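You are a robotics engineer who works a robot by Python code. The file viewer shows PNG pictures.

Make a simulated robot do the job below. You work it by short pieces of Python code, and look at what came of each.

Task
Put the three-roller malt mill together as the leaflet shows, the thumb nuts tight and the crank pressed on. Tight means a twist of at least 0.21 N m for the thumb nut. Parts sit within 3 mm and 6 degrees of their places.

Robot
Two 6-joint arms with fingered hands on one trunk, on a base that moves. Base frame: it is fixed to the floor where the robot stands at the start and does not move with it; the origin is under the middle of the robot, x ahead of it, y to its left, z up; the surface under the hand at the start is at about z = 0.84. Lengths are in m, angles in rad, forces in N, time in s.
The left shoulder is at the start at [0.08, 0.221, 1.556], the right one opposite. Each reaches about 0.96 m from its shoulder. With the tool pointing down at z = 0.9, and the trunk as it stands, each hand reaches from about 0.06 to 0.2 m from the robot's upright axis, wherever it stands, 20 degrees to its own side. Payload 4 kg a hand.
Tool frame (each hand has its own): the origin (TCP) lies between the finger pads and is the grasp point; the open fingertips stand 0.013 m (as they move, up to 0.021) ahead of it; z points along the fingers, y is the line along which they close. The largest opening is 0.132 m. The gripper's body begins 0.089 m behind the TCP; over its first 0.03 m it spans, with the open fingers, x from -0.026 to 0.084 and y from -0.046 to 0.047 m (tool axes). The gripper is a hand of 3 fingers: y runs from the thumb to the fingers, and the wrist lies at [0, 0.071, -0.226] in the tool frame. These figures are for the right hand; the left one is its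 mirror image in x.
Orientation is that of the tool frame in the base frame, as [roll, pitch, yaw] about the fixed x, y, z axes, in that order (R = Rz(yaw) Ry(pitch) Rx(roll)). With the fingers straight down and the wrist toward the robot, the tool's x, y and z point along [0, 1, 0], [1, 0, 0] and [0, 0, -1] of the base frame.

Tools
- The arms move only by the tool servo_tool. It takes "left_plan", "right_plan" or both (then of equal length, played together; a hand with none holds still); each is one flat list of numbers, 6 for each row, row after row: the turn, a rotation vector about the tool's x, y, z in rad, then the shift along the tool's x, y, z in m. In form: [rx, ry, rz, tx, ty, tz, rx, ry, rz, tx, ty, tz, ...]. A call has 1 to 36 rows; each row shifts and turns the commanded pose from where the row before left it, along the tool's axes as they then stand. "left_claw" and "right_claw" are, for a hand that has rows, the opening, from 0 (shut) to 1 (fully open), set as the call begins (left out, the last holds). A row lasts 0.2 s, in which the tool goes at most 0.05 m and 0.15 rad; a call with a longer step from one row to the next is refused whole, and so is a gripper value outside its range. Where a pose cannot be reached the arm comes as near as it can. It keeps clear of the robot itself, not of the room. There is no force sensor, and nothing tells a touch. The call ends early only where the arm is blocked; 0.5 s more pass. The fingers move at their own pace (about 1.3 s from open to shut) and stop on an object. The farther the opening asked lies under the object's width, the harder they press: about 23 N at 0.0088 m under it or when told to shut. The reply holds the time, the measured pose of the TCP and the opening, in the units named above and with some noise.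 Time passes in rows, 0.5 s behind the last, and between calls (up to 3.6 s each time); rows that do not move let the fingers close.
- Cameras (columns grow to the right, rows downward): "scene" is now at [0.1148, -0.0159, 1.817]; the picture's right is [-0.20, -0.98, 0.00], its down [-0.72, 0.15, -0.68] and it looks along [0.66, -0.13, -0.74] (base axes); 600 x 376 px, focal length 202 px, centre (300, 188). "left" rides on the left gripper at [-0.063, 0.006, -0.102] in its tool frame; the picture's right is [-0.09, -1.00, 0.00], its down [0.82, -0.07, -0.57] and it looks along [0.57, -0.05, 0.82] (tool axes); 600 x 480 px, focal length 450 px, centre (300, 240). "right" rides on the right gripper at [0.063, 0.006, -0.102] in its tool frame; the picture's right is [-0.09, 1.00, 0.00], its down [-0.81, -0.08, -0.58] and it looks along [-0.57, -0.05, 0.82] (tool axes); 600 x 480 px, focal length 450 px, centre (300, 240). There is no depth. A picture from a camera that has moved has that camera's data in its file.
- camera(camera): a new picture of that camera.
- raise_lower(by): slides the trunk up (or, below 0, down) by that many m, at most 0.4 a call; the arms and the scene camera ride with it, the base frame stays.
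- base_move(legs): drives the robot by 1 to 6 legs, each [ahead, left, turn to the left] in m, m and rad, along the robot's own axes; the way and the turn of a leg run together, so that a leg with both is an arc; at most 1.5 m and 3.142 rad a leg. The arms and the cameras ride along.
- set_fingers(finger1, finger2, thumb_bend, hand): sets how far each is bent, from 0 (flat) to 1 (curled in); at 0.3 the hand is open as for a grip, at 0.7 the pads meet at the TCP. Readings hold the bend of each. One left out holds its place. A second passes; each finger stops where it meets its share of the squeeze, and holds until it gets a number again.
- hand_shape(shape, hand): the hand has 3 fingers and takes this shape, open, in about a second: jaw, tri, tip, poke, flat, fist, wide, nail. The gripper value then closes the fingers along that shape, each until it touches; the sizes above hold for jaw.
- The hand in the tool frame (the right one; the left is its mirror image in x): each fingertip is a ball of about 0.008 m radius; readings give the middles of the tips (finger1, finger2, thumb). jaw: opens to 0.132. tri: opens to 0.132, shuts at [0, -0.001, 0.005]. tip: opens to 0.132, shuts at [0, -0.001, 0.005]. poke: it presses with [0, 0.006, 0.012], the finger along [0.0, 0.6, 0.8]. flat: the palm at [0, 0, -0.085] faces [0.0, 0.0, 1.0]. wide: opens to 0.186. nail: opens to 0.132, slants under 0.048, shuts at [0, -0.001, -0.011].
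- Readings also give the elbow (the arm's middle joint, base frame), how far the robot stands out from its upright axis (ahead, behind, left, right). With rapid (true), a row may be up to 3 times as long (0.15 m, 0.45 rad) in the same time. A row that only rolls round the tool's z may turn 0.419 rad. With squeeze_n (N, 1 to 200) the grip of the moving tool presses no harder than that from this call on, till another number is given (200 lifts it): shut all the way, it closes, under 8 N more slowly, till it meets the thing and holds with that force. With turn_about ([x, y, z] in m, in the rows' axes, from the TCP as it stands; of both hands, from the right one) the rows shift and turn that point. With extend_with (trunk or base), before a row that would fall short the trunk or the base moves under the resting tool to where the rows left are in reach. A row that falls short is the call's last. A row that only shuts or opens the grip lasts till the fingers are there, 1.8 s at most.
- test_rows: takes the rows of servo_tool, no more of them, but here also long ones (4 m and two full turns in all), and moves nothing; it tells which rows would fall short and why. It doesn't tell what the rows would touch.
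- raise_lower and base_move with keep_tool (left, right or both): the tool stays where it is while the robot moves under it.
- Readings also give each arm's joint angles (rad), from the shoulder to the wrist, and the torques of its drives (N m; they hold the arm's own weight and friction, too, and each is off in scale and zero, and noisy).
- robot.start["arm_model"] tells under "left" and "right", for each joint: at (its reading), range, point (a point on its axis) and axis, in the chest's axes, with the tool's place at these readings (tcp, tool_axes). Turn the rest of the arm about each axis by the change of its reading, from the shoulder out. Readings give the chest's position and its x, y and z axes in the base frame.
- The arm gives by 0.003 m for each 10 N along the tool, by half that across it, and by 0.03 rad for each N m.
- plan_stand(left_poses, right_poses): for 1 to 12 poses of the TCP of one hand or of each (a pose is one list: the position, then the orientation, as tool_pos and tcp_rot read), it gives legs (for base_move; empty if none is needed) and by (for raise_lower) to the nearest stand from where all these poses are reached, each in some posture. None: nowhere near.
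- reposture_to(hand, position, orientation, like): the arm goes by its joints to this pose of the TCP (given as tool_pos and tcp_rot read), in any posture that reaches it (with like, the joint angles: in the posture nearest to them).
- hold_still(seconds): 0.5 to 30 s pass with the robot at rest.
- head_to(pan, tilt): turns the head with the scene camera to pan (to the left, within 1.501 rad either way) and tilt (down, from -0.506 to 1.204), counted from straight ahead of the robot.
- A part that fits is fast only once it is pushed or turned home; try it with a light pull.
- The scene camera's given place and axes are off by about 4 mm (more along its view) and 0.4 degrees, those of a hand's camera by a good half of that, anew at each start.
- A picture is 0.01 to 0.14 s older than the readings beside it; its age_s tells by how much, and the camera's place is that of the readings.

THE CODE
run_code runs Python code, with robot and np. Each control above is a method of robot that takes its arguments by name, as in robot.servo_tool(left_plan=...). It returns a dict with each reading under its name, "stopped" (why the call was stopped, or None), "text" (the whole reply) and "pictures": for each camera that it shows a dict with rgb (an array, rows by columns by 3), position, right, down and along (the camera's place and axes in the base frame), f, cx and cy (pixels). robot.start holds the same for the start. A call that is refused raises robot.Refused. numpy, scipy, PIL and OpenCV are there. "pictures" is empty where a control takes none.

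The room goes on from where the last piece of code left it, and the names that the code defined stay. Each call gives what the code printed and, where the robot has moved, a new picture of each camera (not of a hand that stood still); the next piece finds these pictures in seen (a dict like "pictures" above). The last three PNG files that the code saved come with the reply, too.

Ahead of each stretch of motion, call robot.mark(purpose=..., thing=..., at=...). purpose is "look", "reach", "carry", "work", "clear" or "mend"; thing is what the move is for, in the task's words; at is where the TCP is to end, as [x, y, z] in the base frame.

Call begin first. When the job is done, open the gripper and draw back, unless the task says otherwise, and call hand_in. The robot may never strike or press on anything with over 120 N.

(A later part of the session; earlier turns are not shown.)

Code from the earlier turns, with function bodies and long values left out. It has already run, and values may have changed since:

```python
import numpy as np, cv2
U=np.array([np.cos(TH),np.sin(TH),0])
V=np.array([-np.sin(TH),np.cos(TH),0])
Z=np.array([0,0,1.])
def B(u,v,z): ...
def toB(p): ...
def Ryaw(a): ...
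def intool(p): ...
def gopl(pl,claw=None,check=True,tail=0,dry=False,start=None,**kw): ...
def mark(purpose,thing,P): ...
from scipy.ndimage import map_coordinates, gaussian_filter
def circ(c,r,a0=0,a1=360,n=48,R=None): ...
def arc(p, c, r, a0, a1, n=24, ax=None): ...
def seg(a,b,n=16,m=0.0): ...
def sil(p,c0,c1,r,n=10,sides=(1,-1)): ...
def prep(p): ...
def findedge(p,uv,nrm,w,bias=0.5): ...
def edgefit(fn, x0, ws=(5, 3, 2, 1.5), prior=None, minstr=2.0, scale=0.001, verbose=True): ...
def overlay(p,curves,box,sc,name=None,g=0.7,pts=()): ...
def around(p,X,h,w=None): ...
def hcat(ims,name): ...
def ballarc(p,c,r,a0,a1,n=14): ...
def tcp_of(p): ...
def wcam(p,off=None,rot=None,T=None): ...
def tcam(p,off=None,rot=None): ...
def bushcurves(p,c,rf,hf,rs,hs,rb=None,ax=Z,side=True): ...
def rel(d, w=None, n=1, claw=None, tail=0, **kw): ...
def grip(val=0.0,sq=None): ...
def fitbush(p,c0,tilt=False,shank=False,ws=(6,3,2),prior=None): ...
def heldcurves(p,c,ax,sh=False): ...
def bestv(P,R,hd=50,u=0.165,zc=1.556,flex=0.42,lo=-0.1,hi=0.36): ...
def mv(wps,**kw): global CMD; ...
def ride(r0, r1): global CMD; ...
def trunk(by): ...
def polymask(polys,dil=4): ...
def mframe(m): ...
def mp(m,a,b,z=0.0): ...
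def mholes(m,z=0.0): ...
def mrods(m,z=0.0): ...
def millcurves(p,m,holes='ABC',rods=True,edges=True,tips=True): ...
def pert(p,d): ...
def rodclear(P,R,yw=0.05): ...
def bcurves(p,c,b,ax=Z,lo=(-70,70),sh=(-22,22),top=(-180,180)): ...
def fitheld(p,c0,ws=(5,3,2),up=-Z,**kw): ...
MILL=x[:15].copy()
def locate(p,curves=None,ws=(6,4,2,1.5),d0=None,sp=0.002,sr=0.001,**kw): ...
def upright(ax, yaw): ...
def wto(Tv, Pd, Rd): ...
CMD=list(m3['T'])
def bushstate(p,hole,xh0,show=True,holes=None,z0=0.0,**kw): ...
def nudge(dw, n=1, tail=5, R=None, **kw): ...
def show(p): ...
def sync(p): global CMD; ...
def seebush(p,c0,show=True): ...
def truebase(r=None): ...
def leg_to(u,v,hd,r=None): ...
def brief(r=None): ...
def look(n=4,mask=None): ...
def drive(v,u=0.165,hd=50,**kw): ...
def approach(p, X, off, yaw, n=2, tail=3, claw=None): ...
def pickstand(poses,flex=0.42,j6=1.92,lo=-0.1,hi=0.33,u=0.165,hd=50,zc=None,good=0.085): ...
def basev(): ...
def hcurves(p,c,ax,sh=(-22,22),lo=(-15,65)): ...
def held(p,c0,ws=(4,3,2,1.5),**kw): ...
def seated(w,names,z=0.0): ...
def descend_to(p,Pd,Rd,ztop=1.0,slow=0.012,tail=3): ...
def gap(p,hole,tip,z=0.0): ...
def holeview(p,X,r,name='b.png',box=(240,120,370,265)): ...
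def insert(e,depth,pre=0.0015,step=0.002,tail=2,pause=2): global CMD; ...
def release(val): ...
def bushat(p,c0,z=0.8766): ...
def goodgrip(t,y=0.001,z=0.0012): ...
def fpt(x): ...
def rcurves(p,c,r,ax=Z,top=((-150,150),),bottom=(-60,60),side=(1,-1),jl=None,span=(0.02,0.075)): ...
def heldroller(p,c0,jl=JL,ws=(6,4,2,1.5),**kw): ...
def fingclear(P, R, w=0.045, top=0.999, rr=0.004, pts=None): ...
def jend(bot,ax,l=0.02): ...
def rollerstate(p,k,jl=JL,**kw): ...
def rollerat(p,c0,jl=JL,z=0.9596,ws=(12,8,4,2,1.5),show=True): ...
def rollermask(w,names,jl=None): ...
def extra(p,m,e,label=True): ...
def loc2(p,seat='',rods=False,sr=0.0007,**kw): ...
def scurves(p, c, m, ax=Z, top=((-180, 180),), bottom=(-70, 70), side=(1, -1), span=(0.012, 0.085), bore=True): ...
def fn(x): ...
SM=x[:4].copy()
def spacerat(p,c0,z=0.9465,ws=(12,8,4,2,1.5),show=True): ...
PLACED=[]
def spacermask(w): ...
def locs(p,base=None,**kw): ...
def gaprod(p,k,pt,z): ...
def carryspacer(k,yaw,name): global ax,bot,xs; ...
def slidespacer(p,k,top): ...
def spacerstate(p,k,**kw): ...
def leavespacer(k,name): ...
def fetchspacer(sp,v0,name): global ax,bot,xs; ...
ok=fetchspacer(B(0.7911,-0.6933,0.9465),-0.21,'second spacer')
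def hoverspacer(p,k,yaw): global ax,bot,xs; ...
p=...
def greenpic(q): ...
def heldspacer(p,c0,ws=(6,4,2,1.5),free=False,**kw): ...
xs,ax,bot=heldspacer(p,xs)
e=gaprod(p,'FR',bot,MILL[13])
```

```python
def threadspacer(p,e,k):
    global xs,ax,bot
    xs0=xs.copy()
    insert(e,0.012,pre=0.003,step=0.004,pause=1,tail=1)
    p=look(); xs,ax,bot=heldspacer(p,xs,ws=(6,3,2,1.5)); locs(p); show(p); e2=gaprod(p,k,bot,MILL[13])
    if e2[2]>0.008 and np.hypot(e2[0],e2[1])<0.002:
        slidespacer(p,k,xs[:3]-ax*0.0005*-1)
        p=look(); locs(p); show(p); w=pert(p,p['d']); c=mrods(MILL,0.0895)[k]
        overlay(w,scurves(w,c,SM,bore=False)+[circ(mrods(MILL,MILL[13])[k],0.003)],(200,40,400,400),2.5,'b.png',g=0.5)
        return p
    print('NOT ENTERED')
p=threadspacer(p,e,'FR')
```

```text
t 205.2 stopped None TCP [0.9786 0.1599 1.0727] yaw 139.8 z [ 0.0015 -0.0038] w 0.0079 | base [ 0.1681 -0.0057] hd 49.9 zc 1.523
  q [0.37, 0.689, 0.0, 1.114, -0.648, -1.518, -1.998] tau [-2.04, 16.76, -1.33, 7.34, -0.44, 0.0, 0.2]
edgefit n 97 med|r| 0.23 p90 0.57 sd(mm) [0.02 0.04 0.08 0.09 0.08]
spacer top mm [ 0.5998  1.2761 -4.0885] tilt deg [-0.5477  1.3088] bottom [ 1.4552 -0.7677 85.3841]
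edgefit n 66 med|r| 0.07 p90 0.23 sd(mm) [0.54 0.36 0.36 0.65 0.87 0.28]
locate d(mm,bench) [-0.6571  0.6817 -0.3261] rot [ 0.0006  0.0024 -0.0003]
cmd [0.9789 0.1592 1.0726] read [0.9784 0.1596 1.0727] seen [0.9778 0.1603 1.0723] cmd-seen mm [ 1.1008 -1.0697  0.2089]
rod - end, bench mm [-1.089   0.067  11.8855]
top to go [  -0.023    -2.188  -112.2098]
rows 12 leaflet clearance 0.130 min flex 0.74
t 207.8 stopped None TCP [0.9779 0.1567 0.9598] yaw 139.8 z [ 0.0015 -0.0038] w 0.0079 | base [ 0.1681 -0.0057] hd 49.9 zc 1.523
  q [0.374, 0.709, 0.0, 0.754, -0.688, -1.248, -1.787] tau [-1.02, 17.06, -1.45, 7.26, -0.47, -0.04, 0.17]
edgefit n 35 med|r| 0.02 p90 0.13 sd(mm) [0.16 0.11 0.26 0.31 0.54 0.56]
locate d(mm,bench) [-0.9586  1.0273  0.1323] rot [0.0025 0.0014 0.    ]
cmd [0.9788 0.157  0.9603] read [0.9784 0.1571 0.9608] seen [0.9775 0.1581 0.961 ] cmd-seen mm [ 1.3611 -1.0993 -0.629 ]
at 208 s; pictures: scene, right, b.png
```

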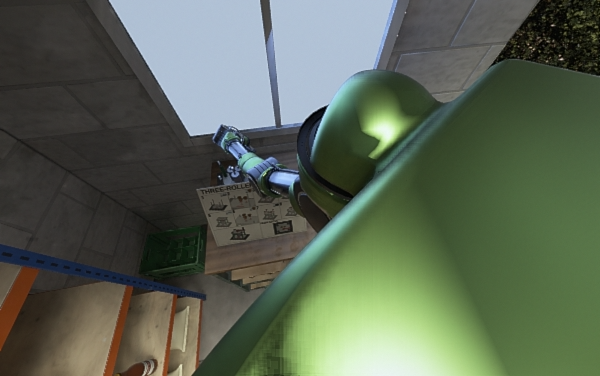

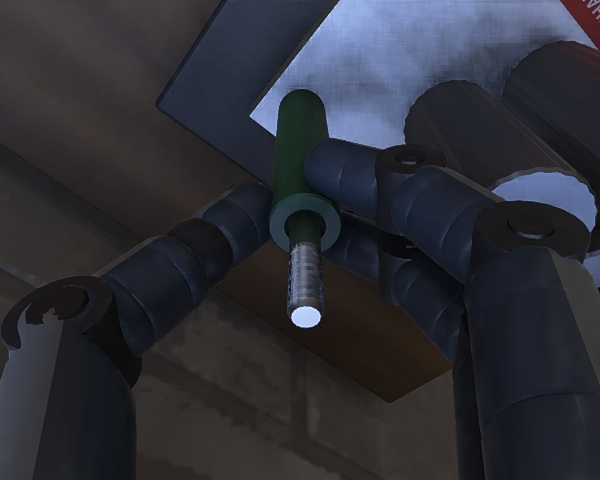

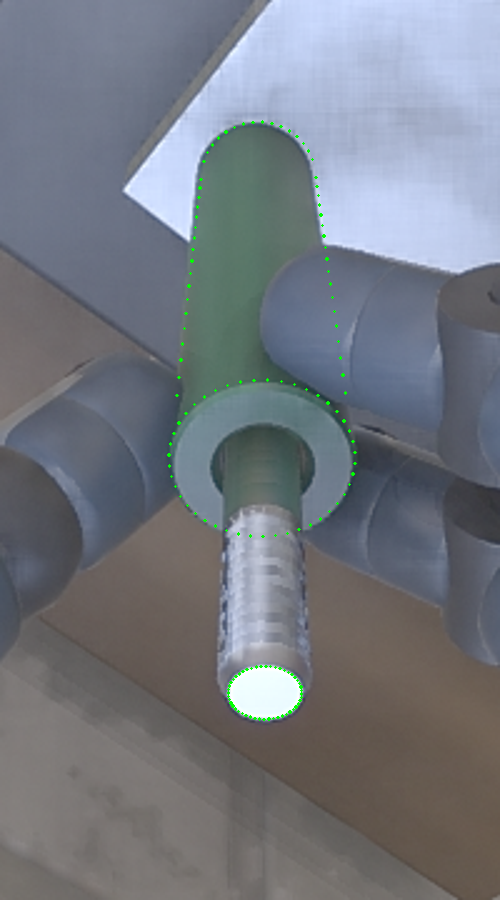

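```python
def leavespacer(k,name,val=0.21):
    PLACED.append(k); mark('clear',name,np.r_[CMD[0][:2],1.05]); release(val)
    yaw=np.degrees(np.arctan2(CMD[1][:,1]@V,CMD[1][:,1]@U))
    mv([(CMD[0]+Z*0.05,CMD[1],0.03),(np.r_[CMD[0][:2],1.05],Ryaw(yaw))])
leavespacer('FR','second spacer')
ok=fetchspacer(B(0.7847,-0.7685,0.9465),-0.285,'third spacer'); print(ok)
```

```text
t 208.9 stopped None TCP [0.9779 0.1565 0.9601] yaw 139.8 z [ 0.0015 -0.0038] w 0.0288 | base [ 0.168  -0.0057] hd 49.9 zc 1.523
  q [0.374, 0.709, 0.0, 0.756, -0.688, -1.248, -1.789] tau [-1.94, 17.26, -0.99, 6.68, -0.37, -0.07, 0.24]
rows 3 leaflet clearance 0.139 min flex 0.85
t 210.1 stopped None TCP [0.978  0.1573 1.0493] yaw 139.8 z [ 0.0043 -0.0036] w 0.0282 | base [ 0.1678 -0.0057] hd 49.9 zc 1.523
  q [0.372, 0.681, 0.0, 1.065, -0.649, -1.47, -1.965] tau [-2.13, 16.94, -1.05, 6.71, -0.38, -0.1, 0.17]
t 212.8 stopped None TCP [ 0.9746 -0.1168  1.0505] yaw 139.8 z [ 0.003  -0.0051] w 0.0282 | base [ 0.1637 -0.2826] hd 49.9 zc 1.5233
  q [0.372, 0.682, 0.0, 1.061, -0.649, -1.47, -1.965] tau [-1.67, 16.4, -1.55, 7.21, -0.33, -0.1, 0.19]
rows 19 leaflet clearance 0.183 min flex 1.20
t 217.6 stopped None TCP [ 0.786  -0.7701  0.9927] yaw 100.0 z [0.0025 0.0031] w 0.0362 | base [ 0.1617 -0.2864] hd 49.9 zc 1.5239
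  q [1.585, 0.374, 0.0, 1.401, -0.44, -1.23, -2.426] tau [-2.23, 12.84, -1.25, 7.58, -0.35, 0.14, 0.28]
edgefit n 121 med|r| 0.18 p90 0.56 sd(mm) [0.04 0.03]
spacer [ 0.7853 -0.768   0.9465] in tool [ 0.1207  1.7617 46.166 ]
rows 5 leaflet clearance 0.461 min flex 1.29
t 218.6 stopped None TCP [ 0.7837 -0.7704  0.9415] yaw 100.1 z [-0.0027 -0.0021] w 0.0362 | base [ 0.1616 -0.2865] hd 49.9 zc 1.5239
  q [1.583, 0.365, 0.0, 1.265, -0.475, -1.1, -2.356] tau [-2.21, 12.83, -1.47, 7.53, -0.3, 0.26, 0.23]
edgefit n 127 med|r| 0.21 p90 0.48 sd(mm) [0.15 0.03 0.22 0.12 0.07]
spacer top mm [-1.8403  1.1995 -4.7116] tilt deg [0.275  0.0033] bottom [-2.2698  1.1944 84.7874]
False
at 219 s; pictures: scene, right, left, a.png
```

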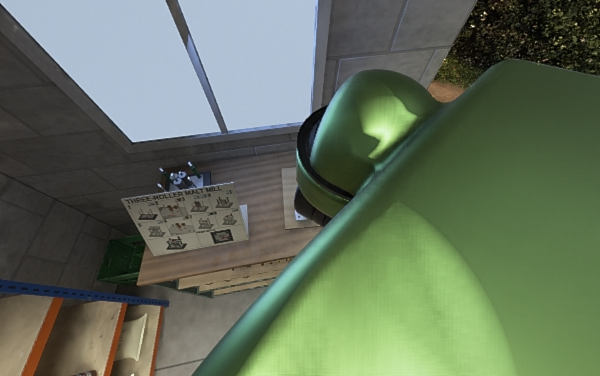

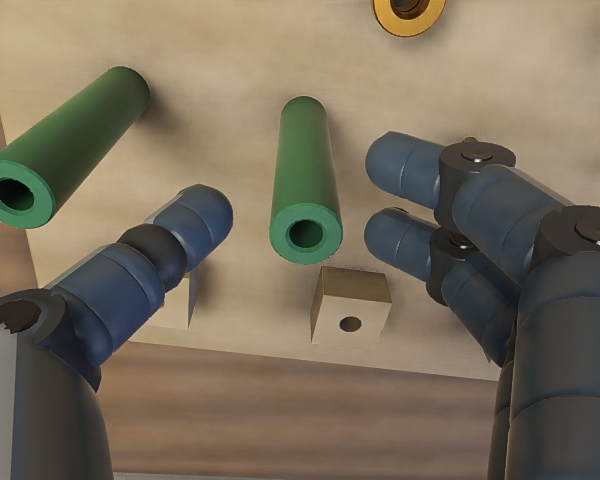

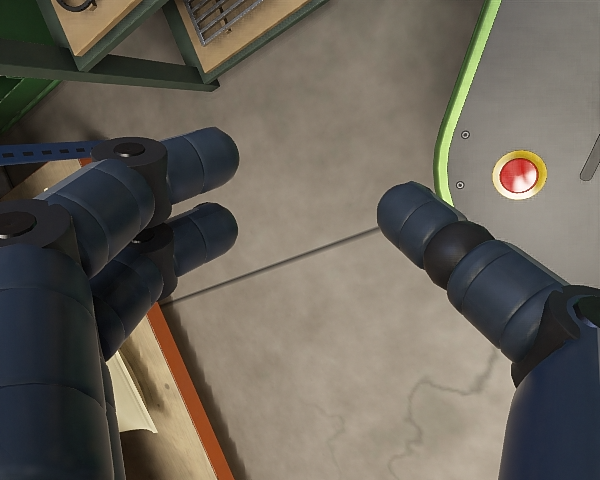

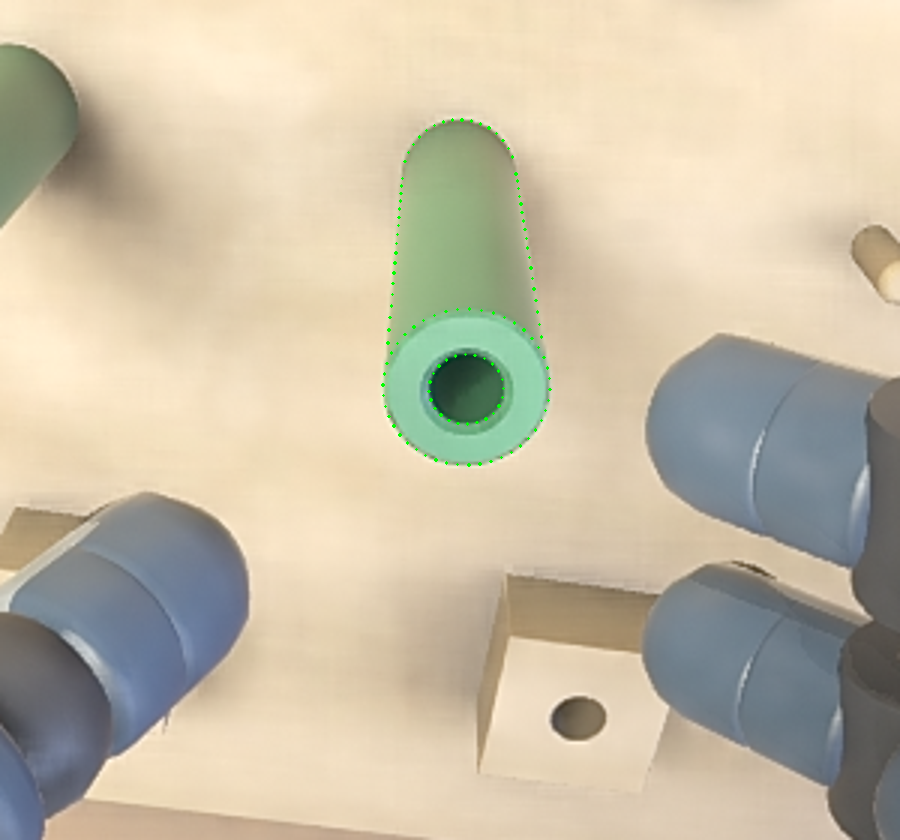

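```python
mv([(CMD[0]+CMD[1]@np.array([xs[0]-0.0003,xs[1]-0.0018,0]),CMD[1])],tail=2,check=False)
grip(0.0,16); p=look(); xs,ax,bot=heldspacer(p,[0.0005,0.0015,-0.0045],ws=(12,8,4,2,1.5))
p=carryspacer('NL',135,'third spacer')
if np.linalg.norm(p['d'][:3])<0.005: p,e=hoverspacer(p,'NL',135)
```

```text
t 219.3 stopped None TCP [ 0.7863 -0.7705  0.9425] yaw 100.1 z [-0.0027 -0.0021] w 0.0362 | base [ 0.1618 -0.2865] hd 49.9 zc 1.5239
  q [1.58, 0.368, 0.0, 1.26, -0.476, -1.101, -2.353] tau [-2.1, 13.39, -1.36, 7.81, -0.26, 0.09, 0.18]
t 220.8 stopped None TCP [ 0.7864 -0.7705  0.9422] yaw 100.1 z [-0.0027 -0.0021] w 0.0097 | base [ 0.1619 -0.2867] hd 49.9 zc 1.5239
  q [1.58, 0.37, 0.0, 1.26, -0.476, -1.101, -2.353] tau [-1.54, 12.89, -1.49, 7.57, -0.32, 0.23, 0.22]
  tips [[0.0117, 0.0128, 0.0052], [-0.0116, 0.0152, 0.0048], [-0.0002, -0.0106, 0.0041]] [0.67, 0.66, 0.68]
edgefit n 98 med|r| 0.18 p90 0.48 sd(mm) [0.03 0.04 0.07 0.07 0.08]
spacer top mm [ 0.602   4.2935 -4.1889] tilt deg [0.071  2.5191] bottom [ 0.4911  0.3624 85.2246]
stand [-0.01   0.512  0.108  1.755]
rows 23 leaflet clearance 0.201 min flex 1.19
t 226.0 stopped None TCP [0.8716 0.0105 1.1236] yaw 135.1 z [-0.004   0.0039] w 0.0104 | base [ 0.1627 -0.2829] hd 49.9 zc 1.5227
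  q [0.103, 0.714, 0.0, 1.225, -0.724, -1.836, -1.822] tau [-2.25, 16.69, -1.48, 6.73, -0.34, 0.02, 0.28]
t 228.8 stopped None TCP [0.8741 0.2815 1.1241] yaw 135.1 z [-0.0033  0.0018] w 0.0104 | base [ 0.168  -0.0122] hd 50.0 zc 1.5224
  q [0.101, 0.714, 0.0, 1.222, -0.726, -1.836, -1.822] tau [-1.88, 17.73, -1.22, 6.59, -0.3, 0.04, 0.23]
edgefit n 98 med|r| 0.22 p90 0.87 sd(mm) [0.03 0.04 0.07 0.08 0.08]
spacer top mm [ 0.5952  4.2835 -4.6529] tilt deg [-0.3202  2.7109] bottom [ 1.0948  0.0537 84.7457]
edgefit n 66 med|r| 0.16 p90 0.29 sd(mm) [0.24 0.25 0.41 0.36 0.38 0.45]
locate d(mm,bench) [ 0.0509  0.9974 -0.1756] rot [ 0.      0.0004 -0.0004]
rows 5 leaflet clearance 0.194 min flex 1.16
t 230.5 stopped None TCP [0.8722 0.282  1.0891] yaw 135.2 z [-0.0288  0.0385] w 0.0104 | base [ 0.1666 -0.0126] hd 50.0 zc 1.5229
  q [0.117, 0.681, 0.0, 1.189, -0.668, -1.78, -1.773] tau [-1.61, 16.39, -1.24, 7.5, -0.46, -0.18, 0.2]
edgefit n 98 med|r| 0.32 p90 0.62 sd(mm) [0.02 0.04 0.07 0.09 0.09]
spacer top mm [ 0.5999  4.2699 -4.8023] tilt deg [-0.414   2.6948] bottom [ 1.246   0.0653 84.5966]
edgefit n 62 med|r| 0.07 p90 0.24 sd(mm) [0.39 0.36 0.33 0.57 0.62 0.52]
locate d(mm,bench) [ 0.0299  0.2377 -0.2472] rot [-0.0007 -0.0002 -0.0022]
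cmd [0.8724 0.2824 1.0887] read [0.8718 0.2819 1.0893] seen [0.8718 0.2821 1.089 ] cmd-seen mm [ 0.6139  0.3261 -0.3595]
rod - end, bench mm [ 0.6676  1.4182 -5.6796]
axis [0.     0.0008 1.    ]
at 231 s; pictures: scene, right, left, a.png, b.png
```

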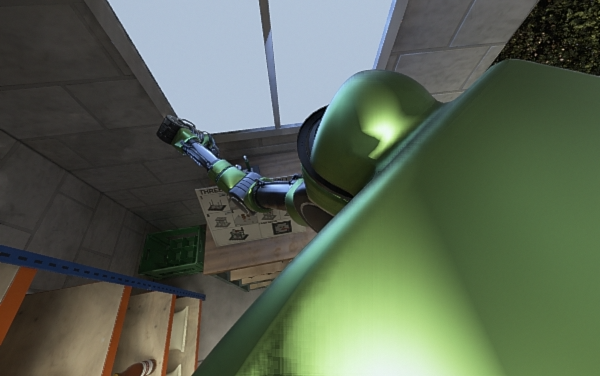

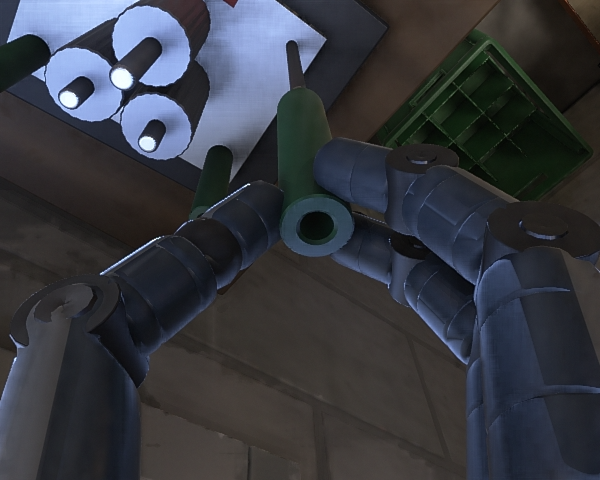

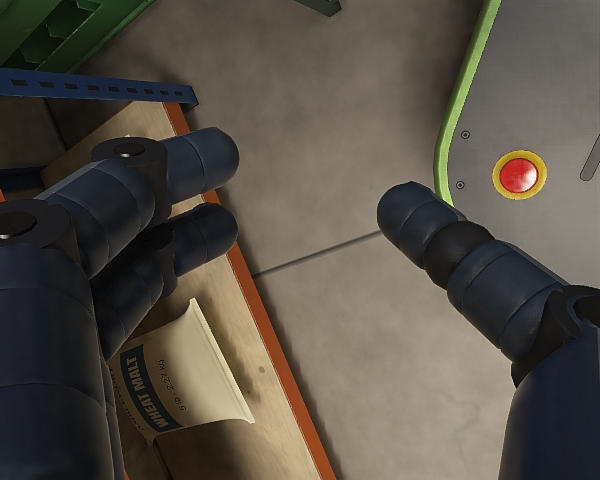

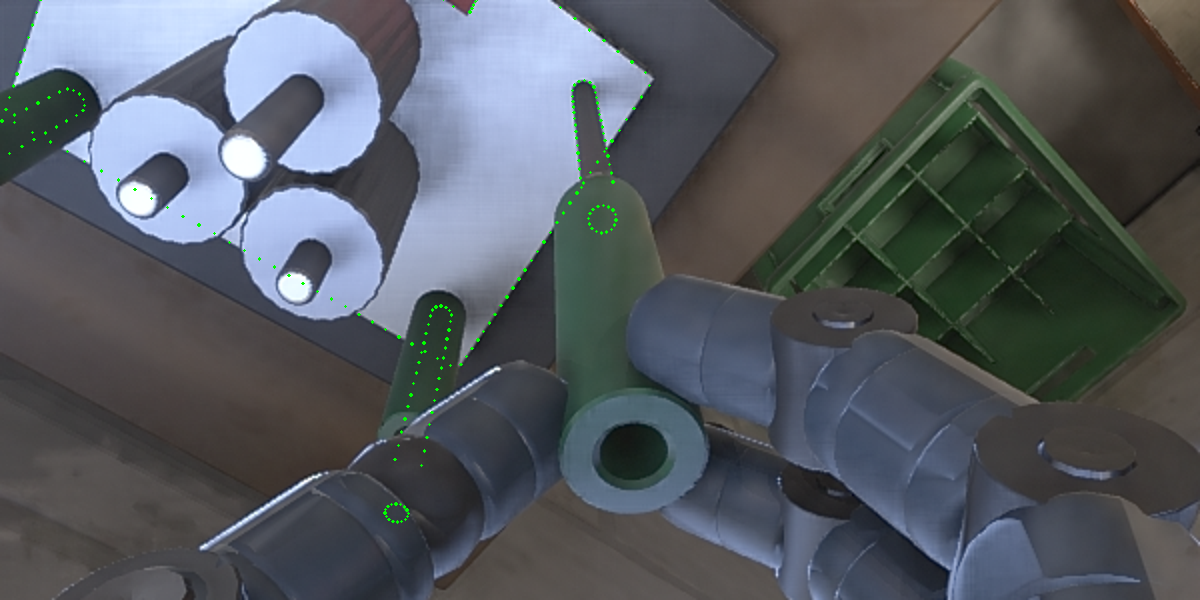

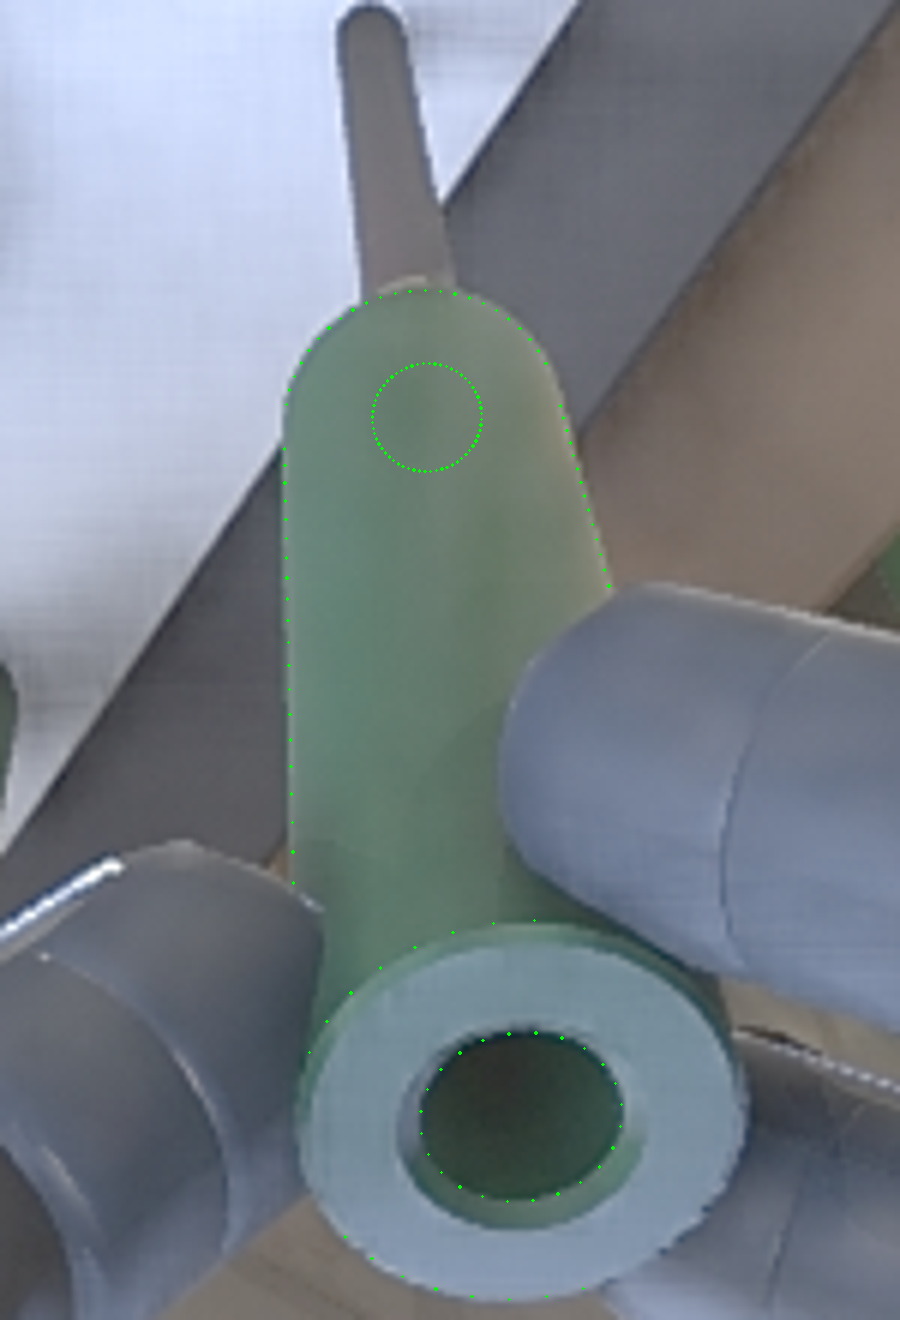

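```python
def unbias(e,p,b=0.0005): return e+toB(p['Tv'][1]@np.array([b,0,0]))*[1,1,0]
p=threadspacer(p,unbias(e,p),'NL')
```

```text
t 232.1 stopped None TCP [0.8733 0.2841 1.0711] yaw 135.2 z [-0.0288  0.0385] w 0.0104 | base [ 0.1666 -0.0127] hd 50.0 zc 1.5229
  q [0.115, 0.681, 0.0, 1.138, -0.663, -1.742, -1.74] tau [-2.29, 16.85, -0.95, 6.64, -0.4, -0.09, 0.3]
edgefit n 98 med|r| 0.26 p90 0.56 sd(mm) [0.03 0.04 0.07 0.08 0.08]
spacer top mm [ 0.5982  4.2687 -4.7778] tilt deg [-0.5099  2.6053] bottom [ 1.3938  0.2034 84.6263]
edgefit n 53 med|r| 0.07 p90 0.24 sd(mm) [0.38 0.33 0.74 0.57 0.65 0.58]
locate d(mm,bench) [ 0.0351  0.0527 -0.9923] rot [ 0.0001  0.0004 -0.0019]
cmd [0.8727 0.2835 1.071 ] read [0.873  0.2841 1.0723] seen [0.8731 0.2841 1.0713] cmd-seen mm [-0.3331 -0.6394 -0.2797]
rod - end, bench mm [-0.4289 -0.6407 12.1045]
top to go [  -0.5967   -0.6807 -112.0251]
rows 12 leaflet clearance 0.110 min flex 0.75
t 234.5 stopped None TCP [0.8728 0.2827 0.9595] yaw 135.3 z [-0.0253  0.0364] w 0.0105 | base [ 0.1663 -0.0129] hd 50.0 zc 1.5229
  q [0.115, 0.691, 0.0, 0.787, -0.654, -1.471, -1.532] tau [-2.03, 16.2, -1.3, 6.71, -0.37, -0.3, 0.23]
edgefit n 51 med|r| 0.08 p90 0.32 sd(mm) [0.16 0.11 0.25 0.42 0.48 0.54]
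locate d(mm,bench) [-0.293   0.9109 -0.0236] rot [ 0.0012  0.0002 -0.0026]
cmd [0.8721 0.2828 0.959 ] read [0.873  0.2827 0.9593] seen [0.8727 0.2836 0.9593] cmd-seen mm [-0.5654 -0.8087 -0.3245]
at 235 s; pictures: scene, right, b.png
```

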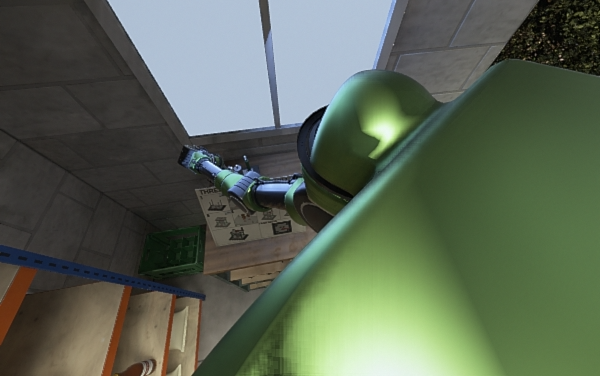

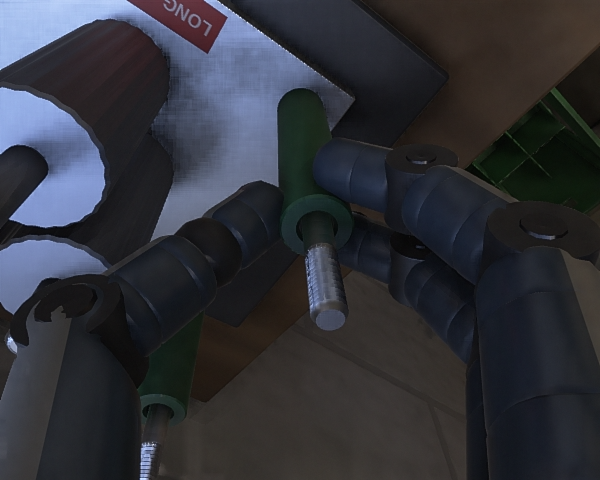

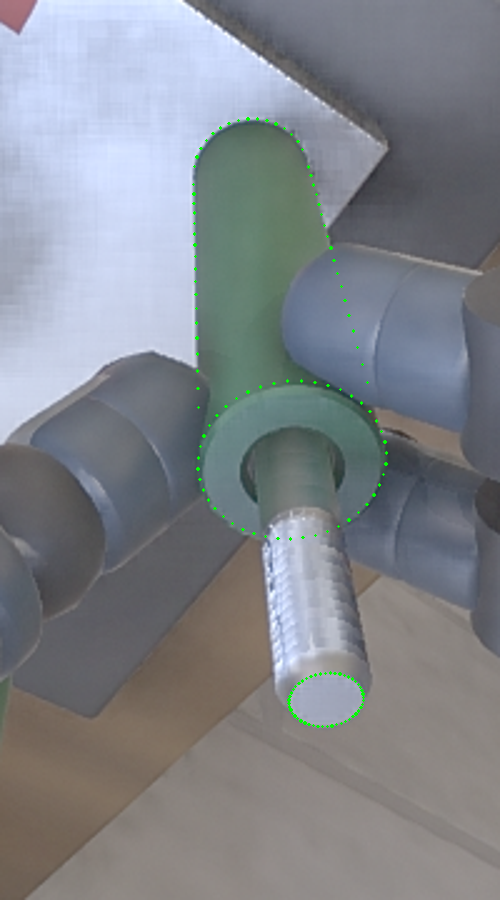

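```python
leavespacer('NL','third spacer',0.22)
ok=fetchspacer(B(0.7795,-0.843,0.9465),-0.36,'fourth spacer'); print(ok)
if not ok:
    mv([(CMD[0]+CMD[1]@np.array([xs[0]-0.0003,xs[1]-0.0018,np.clip(xs[2]+0.0045,-0.004,0.004)]),CMD[1])],tail=2,check=False)
    grip(0.0,16); p=look(); xs,ax,bot=heldspacer(p,[0.0005,0.0015,-0.0045],ws=(12,8,4,2,1.5))
```

```text
t 235.9 stopped None TCP [0.8732 0.2838 0.9584] yaw 135.1 z [-0.0287  0.0371] w 0.0306 | base [ 0.1665 -0.0127] hd 50.0 zc 1.5229
  q [0.115, 0.691, 0.0, 0.785, -0.654, -1.471, -1.531] tau [-1.66, 16.88, -1.2, 6.43, -0.41, -0.22, 0.27]
rows 3 leaflet clearance 0.128 min flex 0.86
t 237.1 stopped None TCP [0.8729 0.2816 1.0484] yaw 135.1 z [0.001  0.0047] w 0.0299 | base [ 0.1663 -0.0126] hd 50.0 zc 1.5229
  q [0.101, 0.668, 0.0, 1.08, -0.702, -1.695, -1.693] tau [-1.96, 16.6, -1.28, 6.55, -0.48, -0.23, 0.24]
t 240.2 stopped None TCP [ 0.8696 -0.0616  1.048 ] yaw 135.5 z [-0.0012  0.0039] w 0.0299 | base [ 0.1661 -0.3614] hd 50.5 zc 1.5237
  q [0.099, 0.668, 0.0, 1.08, -0.702, -1.695, -1.693] tau [-2.03, 15.79, -1.01, 7.28, -0.44, -0.28, 0.18]
rows 22 leaflet clearance 0.168 min flex 1.20
t 245.2 stopped None TCP [ 0.7821 -0.8458  0.9946] yaw 99.9 z [ 0.0011 -0.0004] w 0.0378 | base [ 0.1668 -0.3655] hd 50.5 zc 1.5214
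  q [1.599, 0.349, 0.0, 1.443, -0.44, -1.244, -2.438] tau [-2.18, 12.39, -1.52, 7.58, -0.28, 0.13, 0.29]
edgefit n 121 med|r| 0.21 p90 0.47 sd(mm) [0.03 0.03]
spacer [ 0.78   -0.844   0.9465] in tool [ 1.9262  1.5679 48.0775]
rows 5 leaflet clearance 0.524 min flex 1.34
t 246.3 stopped None TCP [ 0.7779 -0.8436  0.9421] yaw 99.9 z [ 0.0011 -0.0004] w 0.0378 | base [ 0.1665 -0.3651] hd 50.5 zc 1.5214
  q [1.602, 0.333, 0.0, 1.311, -0.464, -1.11, -2.374] tau [-2.13, 12.45, -1.16, 7.22, -0.29, 0.29, 0.26]
edgefit n 127 med|r| 0.20 p90 0.50 sd(mm) [0.15 0.03 0.22 0.12 0.07]
spacer top mm [-2.0892  0.1896 -4.0603] tilt deg [0.1076 0.1552] bottom [-2.2573 -0.0528 85.4392]
False
t 247.0 stopped None TCP [ 0.782  -0.8447  0.9424] yaw 99.9 z [ 0.0011 -0.0004] w 0.0378 | base [ 0.1667 -0.3653] hd 50.5 zc 1.5214
  q [1.6, 0.344, 0.0, 1.297, -0.466, -1.108, -2.368] tau [-2.07, 13.04, -1.49, 7.07, -0.27, 0.23, 0.27]
t 248.9 stopped None TCP [ 0.7821 -0.8446  0.9421] yaw 99.9 z [0.0007 0.0017] w 0.0121 | base [ 0.1668 -0.3653] hd 50.5 zc 1.5214
  q [1.6, 0.344, 0.0, 1.297, -0.466, -1.108, -2.368] tau [-1.55, 13.07, -1.23, 7.68, -0.28, 0.21, 0.15]
  tips [[0.0117, 0.0125, 0.0055], [-0.0121, 0.0108, 0.0039], [0.0002, -0.0139, 0.0035]] [0.67, 0.69, 0.66]
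edgefit n 98 med|r| 0.25 p90 1.19 sd(mm) [0.04 0.05 0.13 0.08 0.1 ]
spacer top mm [ 0.6203  1.2172 -1.6642] tilt deg [0.1796 0.259 ] bottom [ 0.3398  0.8127 87.8344]
at 249 s; pictures: scene, right, left, a.png
```

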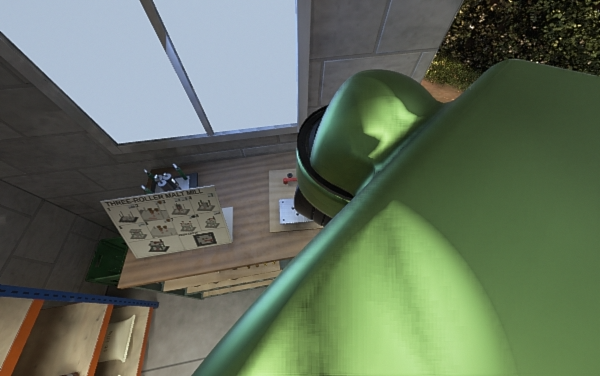

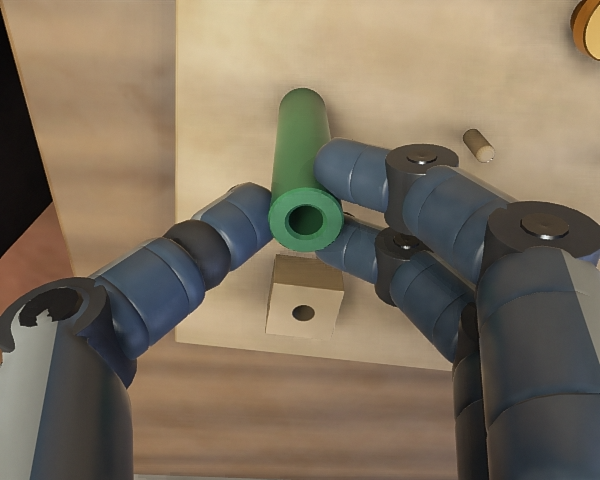

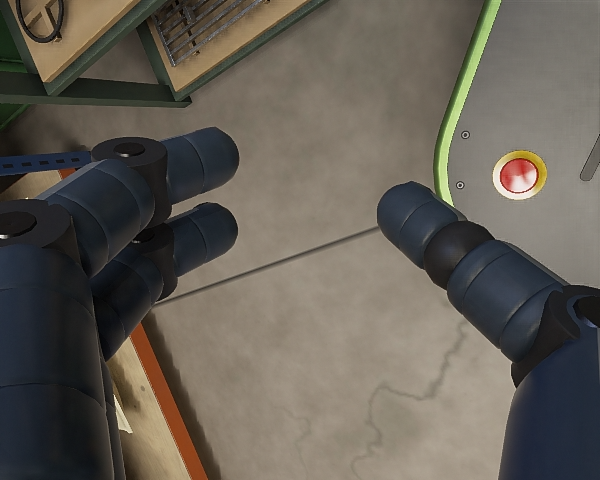

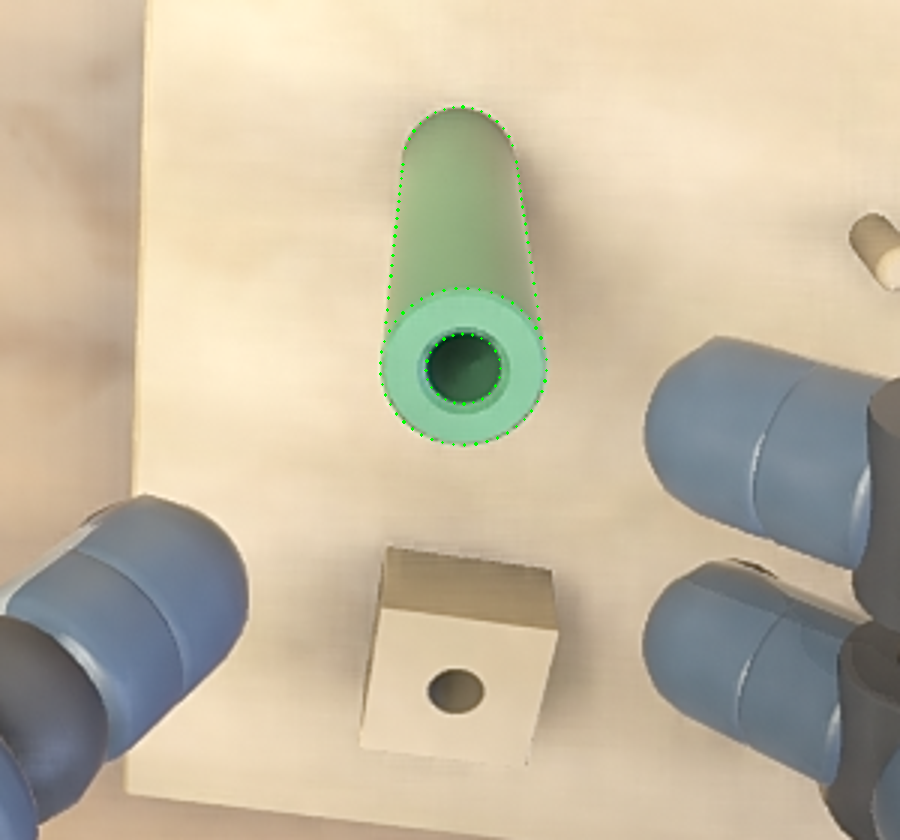

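```python
def heldspacer(p,c0,ws=(6,4,2,1.5),free=False,**kw):
    q=tcam(p); q.pop('mask',None); qg=greenpic(q)
    kw.setdefault('top',((-10,60),(120,190)))
    def axf(x):
        ax=-Z+np.array([x[3],x[4],0])*10; return ax/np.linalg.norm(ax)
    def fn(x):
        c,a=x[:3],axf(x)
        return scurves(q,c,SM,a,side=None,bottom=None,**kw)+[(qg,arc(q,c-a*SM[2],SM[1],-70,70,24,a)),(qg,sil(q,c-a*0.022,c-a*0.085,SM[1],20,(-1,))),(qg,sil(q,c-a*0.053,c-a*0.085,SM[1],14,(1,)))]
    x=edgefit(fn,np.r_[c0,0,0][:5],ws=ws,minstr=1.0,prior=None if free else (lambda x:(x[2]+0.0035)/0.00008)); bot=x[:3]-axf(x)*0.0895
    print('spacer top mm',x[:3]*1000,'tilt deg',np.degrees(x[3:]*10),'bottom',bot*1000); p['hcv']=fn(x); return x,axf(x),bot
p=carryspacer('NR',135,'fourth spacer')
if np.linalg.norm(p['d'][:3])<0.005: p,e=hoverspacer(p,'NR',135)
```

```text
stand [-0.1    0.705  0.104  1.758]
rows 23 leaflet clearance 0.219 min flex 1.34
t 254.9 stopped None TCP [ 0.8821 -0.1164  1.1249] yaw 134.7 z [-0.0018  0.0018] w 0.0106 | base [ 0.1665 -0.3625] hd 50.5 zc 1.5241
  q [0.182, 0.635, 0.0, 1.363, -0.726, -1.843, -1.911] tau [-1.38, 16.07, -0.97, 6.71, -0.43, 0.01, 0.21]
t 257.6 stopped None TCP [0.882  0.1433 1.1223] yaw 134.7 z [-0.0018  0.0018] w 0.0107 | base [ 0.1658 -0.1017] hd 50.5 zc 1.5235
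  q [0.182, 0.635, 0.0, 1.361, -0.726, -1.843, -1.911] tau [-1.86, 16.72, -1.34, 6.69, -0.37, 0.04, 0.34]
edgefit n 98 med|r| 0.34 p90 0.79 sd(mm) [0.05 0.05 0.04 0.11 0.1 ]
spacer top mm [ 1.7209  1.3279 -3.5021] tilt deg [-0.1837  1.3569] bottom [ 2.0077 -0.791  85.9724]
edgefit n 155 med|r| 0.09 p90 0.33 sd(mm) [0.44 0.34 0.29 0.48 0.59 0.24]
locate d(mm,bench) [-0.5185  0.7334  0.6831] rot [0.0005 0.0003 0.0003]
rows 5 leaflet clearance 0.185 min flex 1.26
t 258.6 stopped None TCP [0.8818 0.1529 1.0895] yaw 134.7 z [-0.0032  0.0004] w 0.0107 | base [ 0.1659 -0.1018] hd 50.5 zc 1.5234
  q [0.171, 0.625, 0.0, 1.276, -0.714, -1.777, -1.84] tau [-1.72, 15.53, -1.33, 7.27, -0.47, -0.01, 0.25]
edgefit n 98 med|r| 0.37 p90 0.82 sd(mm) [0.05 0.05 0.04 0.1  0.1 ]
spacer top mm [ 1.7296  1.4054 -3.5005] tilt deg [-0.2412  1.5109] bottom [ 2.1062 -0.954  85.9676]
edgefit n 156 med|r| 0.08 p90 0.30 sd(mm) [0.38 0.28 0.22 0.46 0.59 0.22]
locate d(mm,bench) [-0.7296  1.2047 -0.3554] rot [0.001  0.     0.0009]
cmd [0.8821 0.1516 1.0891] read [0.8821 0.1525 1.0897] seen [0.8814 0.1537 1.0893] cmd-seen mm [ 0.7333 -2.1142 -0.1612]
rod - end, bench mm [ 0.4132 -1.2246 -4.4849]
axis [-0.0128  0.0214  0.9997]
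at 259 s; pictures: scene, right, left, a.png, b.png
```

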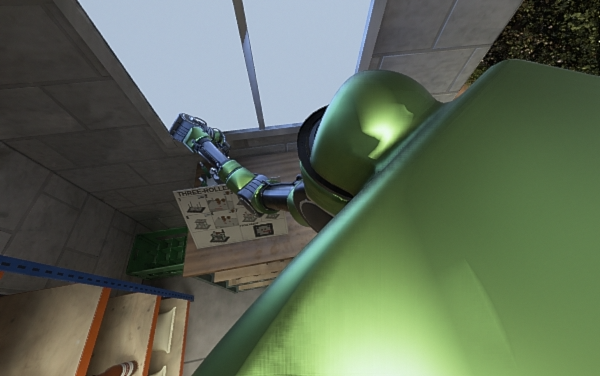

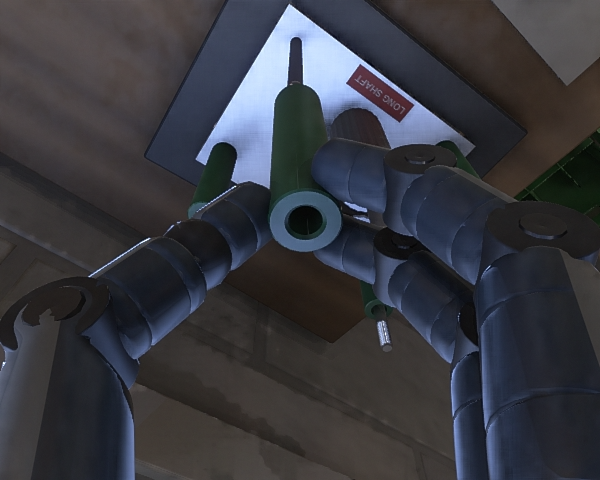

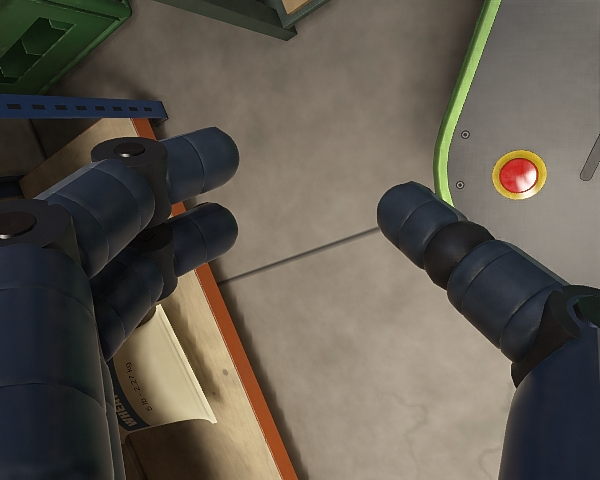

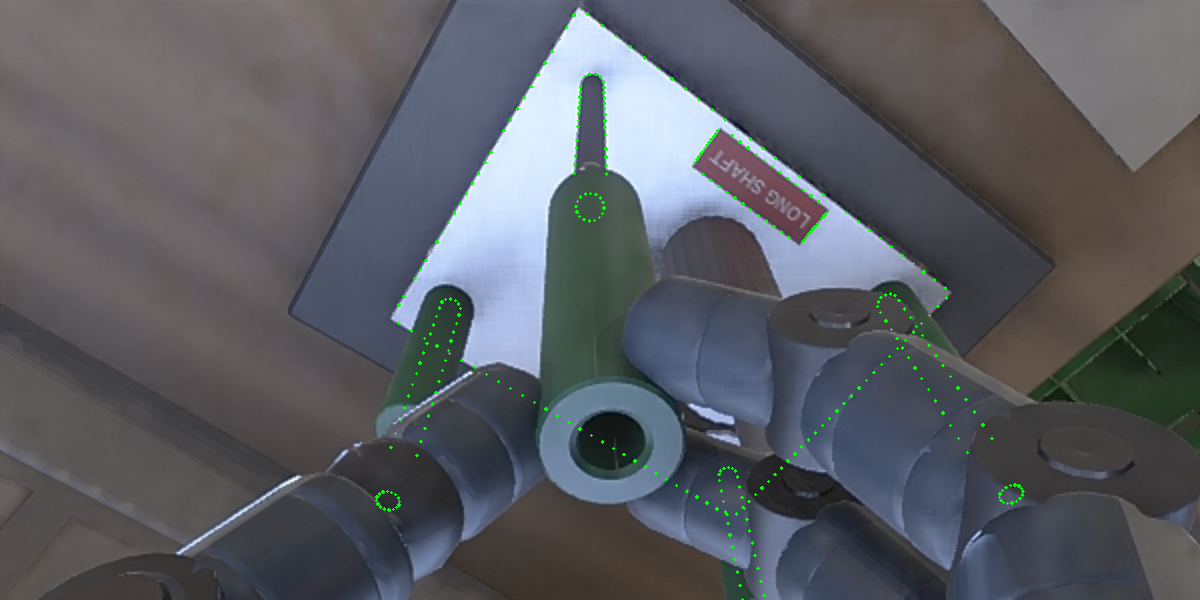

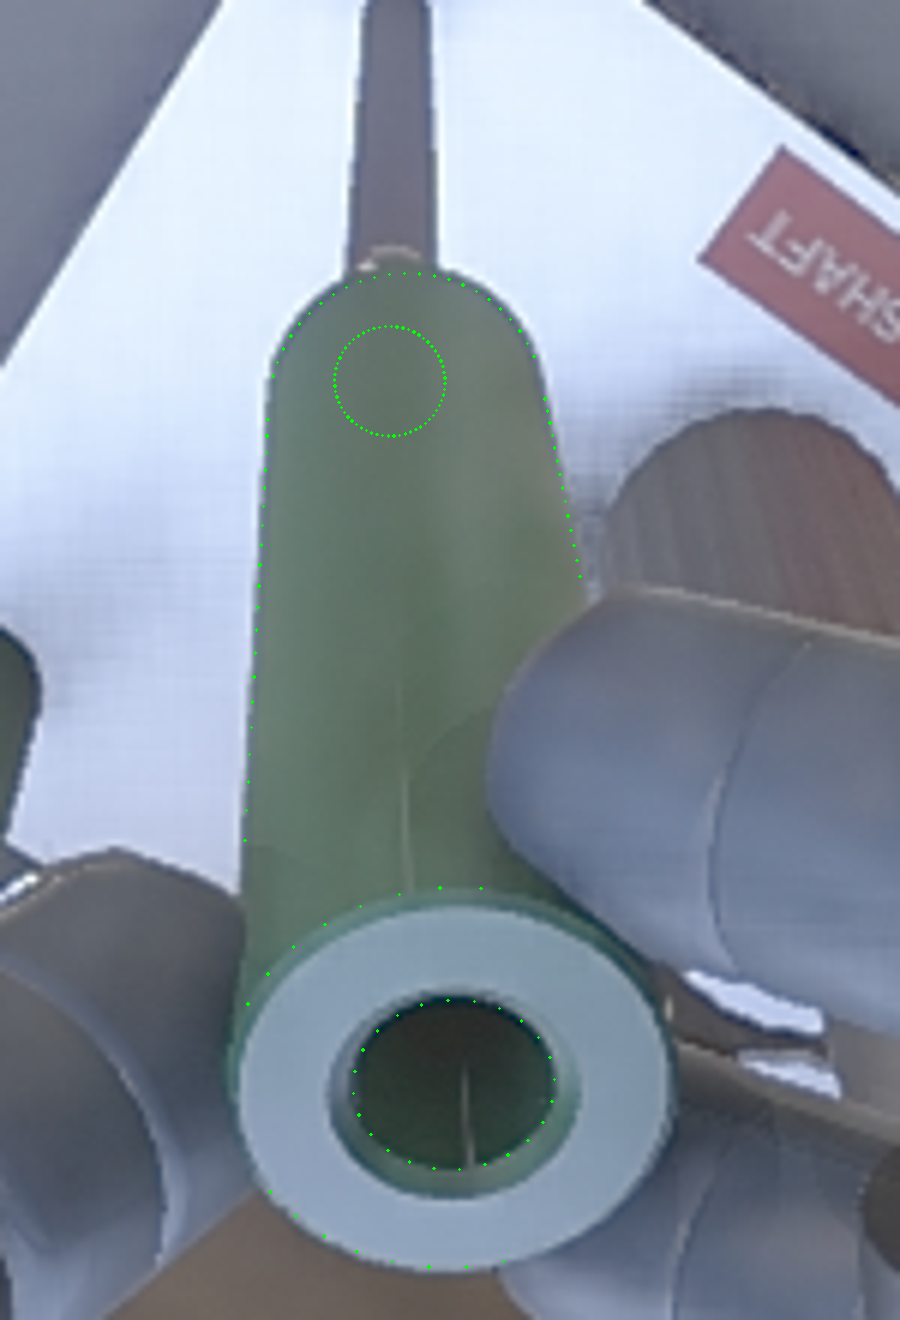

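```python
p=threadspacer(p,unbias(e,p,0.0001),'NR')
```

```text
t 260.3 stopped None TCP [0.8829 0.1512 1.0728] yaw 134.7 z [-0.0032  0.0004] w 0.0107 | base [ 0.1661 -0.1019] hd 50.5 zc 1.5234
  q [0.176, 0.613, 0.0, 1.248, -0.707, -1.744, -1.817] tau [-1.77, 15.88, -1.28, 6.83, -0.43, 0.01, 0.25]
edgefit n 98 med|r| 0.40 p90 0.89 sd(mm) [0.05 0.05 0.04 0.12 0.11]
spacer top mm [ 1.7948  1.3482 -3.4956] tilt deg [0.3811 1.1832] bottom [ 1.1996 -0.4996 85.9833]
edgefit n 150 med|r| 0.10 p90 0.30 sd(mm) [0.35 0.3  0.24 0.53 0.59 0.21]
locate d(mm,bench) [-1.1687  0.0406 -0.5007] rot [0.0012 0.0004 0.0001]
cmd [0.8824 0.1503 1.0727] read [0.8836 0.1511 1.0734] seen [0.8824 0.1512 1.0729] cmd-seen mm [ 0.0589 -0.881  -0.2623]
rod - end, bench mm [-0.9784  0.2934 11.9164]
top to go [   0.5625   -0.5256 -112.1965]
rows 12 leaflet clearance 0.104 min flex 0.92
t 262.7 stopped None TCP [0.8833 0.1512 0.9621] yaw 134.7 z [-0.0032  0.0004] w 0.0103 | base [ 0.1661 -0.1019] hd 50.5 zc 1.5234
  q [0.178, 0.609, 0.0, 0.932, -0.696, -1.496, -1.611] tau [-1.37, 15.74, -1.3, 7.06, -0.53, -0.16, 0.23]
edgefit n 51 med|r| 0.04 p90 0.15 sd(mm) [0.11 0.06 0.15 0.23 0.23 0.41]
locate d(mm,bench) [-0.2962 -0.5354 -0.8738] rot [0.0014 0.0005 0.0001]
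cmd [0.883  0.1498 0.9605] read [0.884  0.1515 0.9622] seen [0.8837 0.151  0.9614] cmd-seen mm [-0.652  -1.1833 -0.8922]
at 263 s; pictures: scene, right, b.png
```

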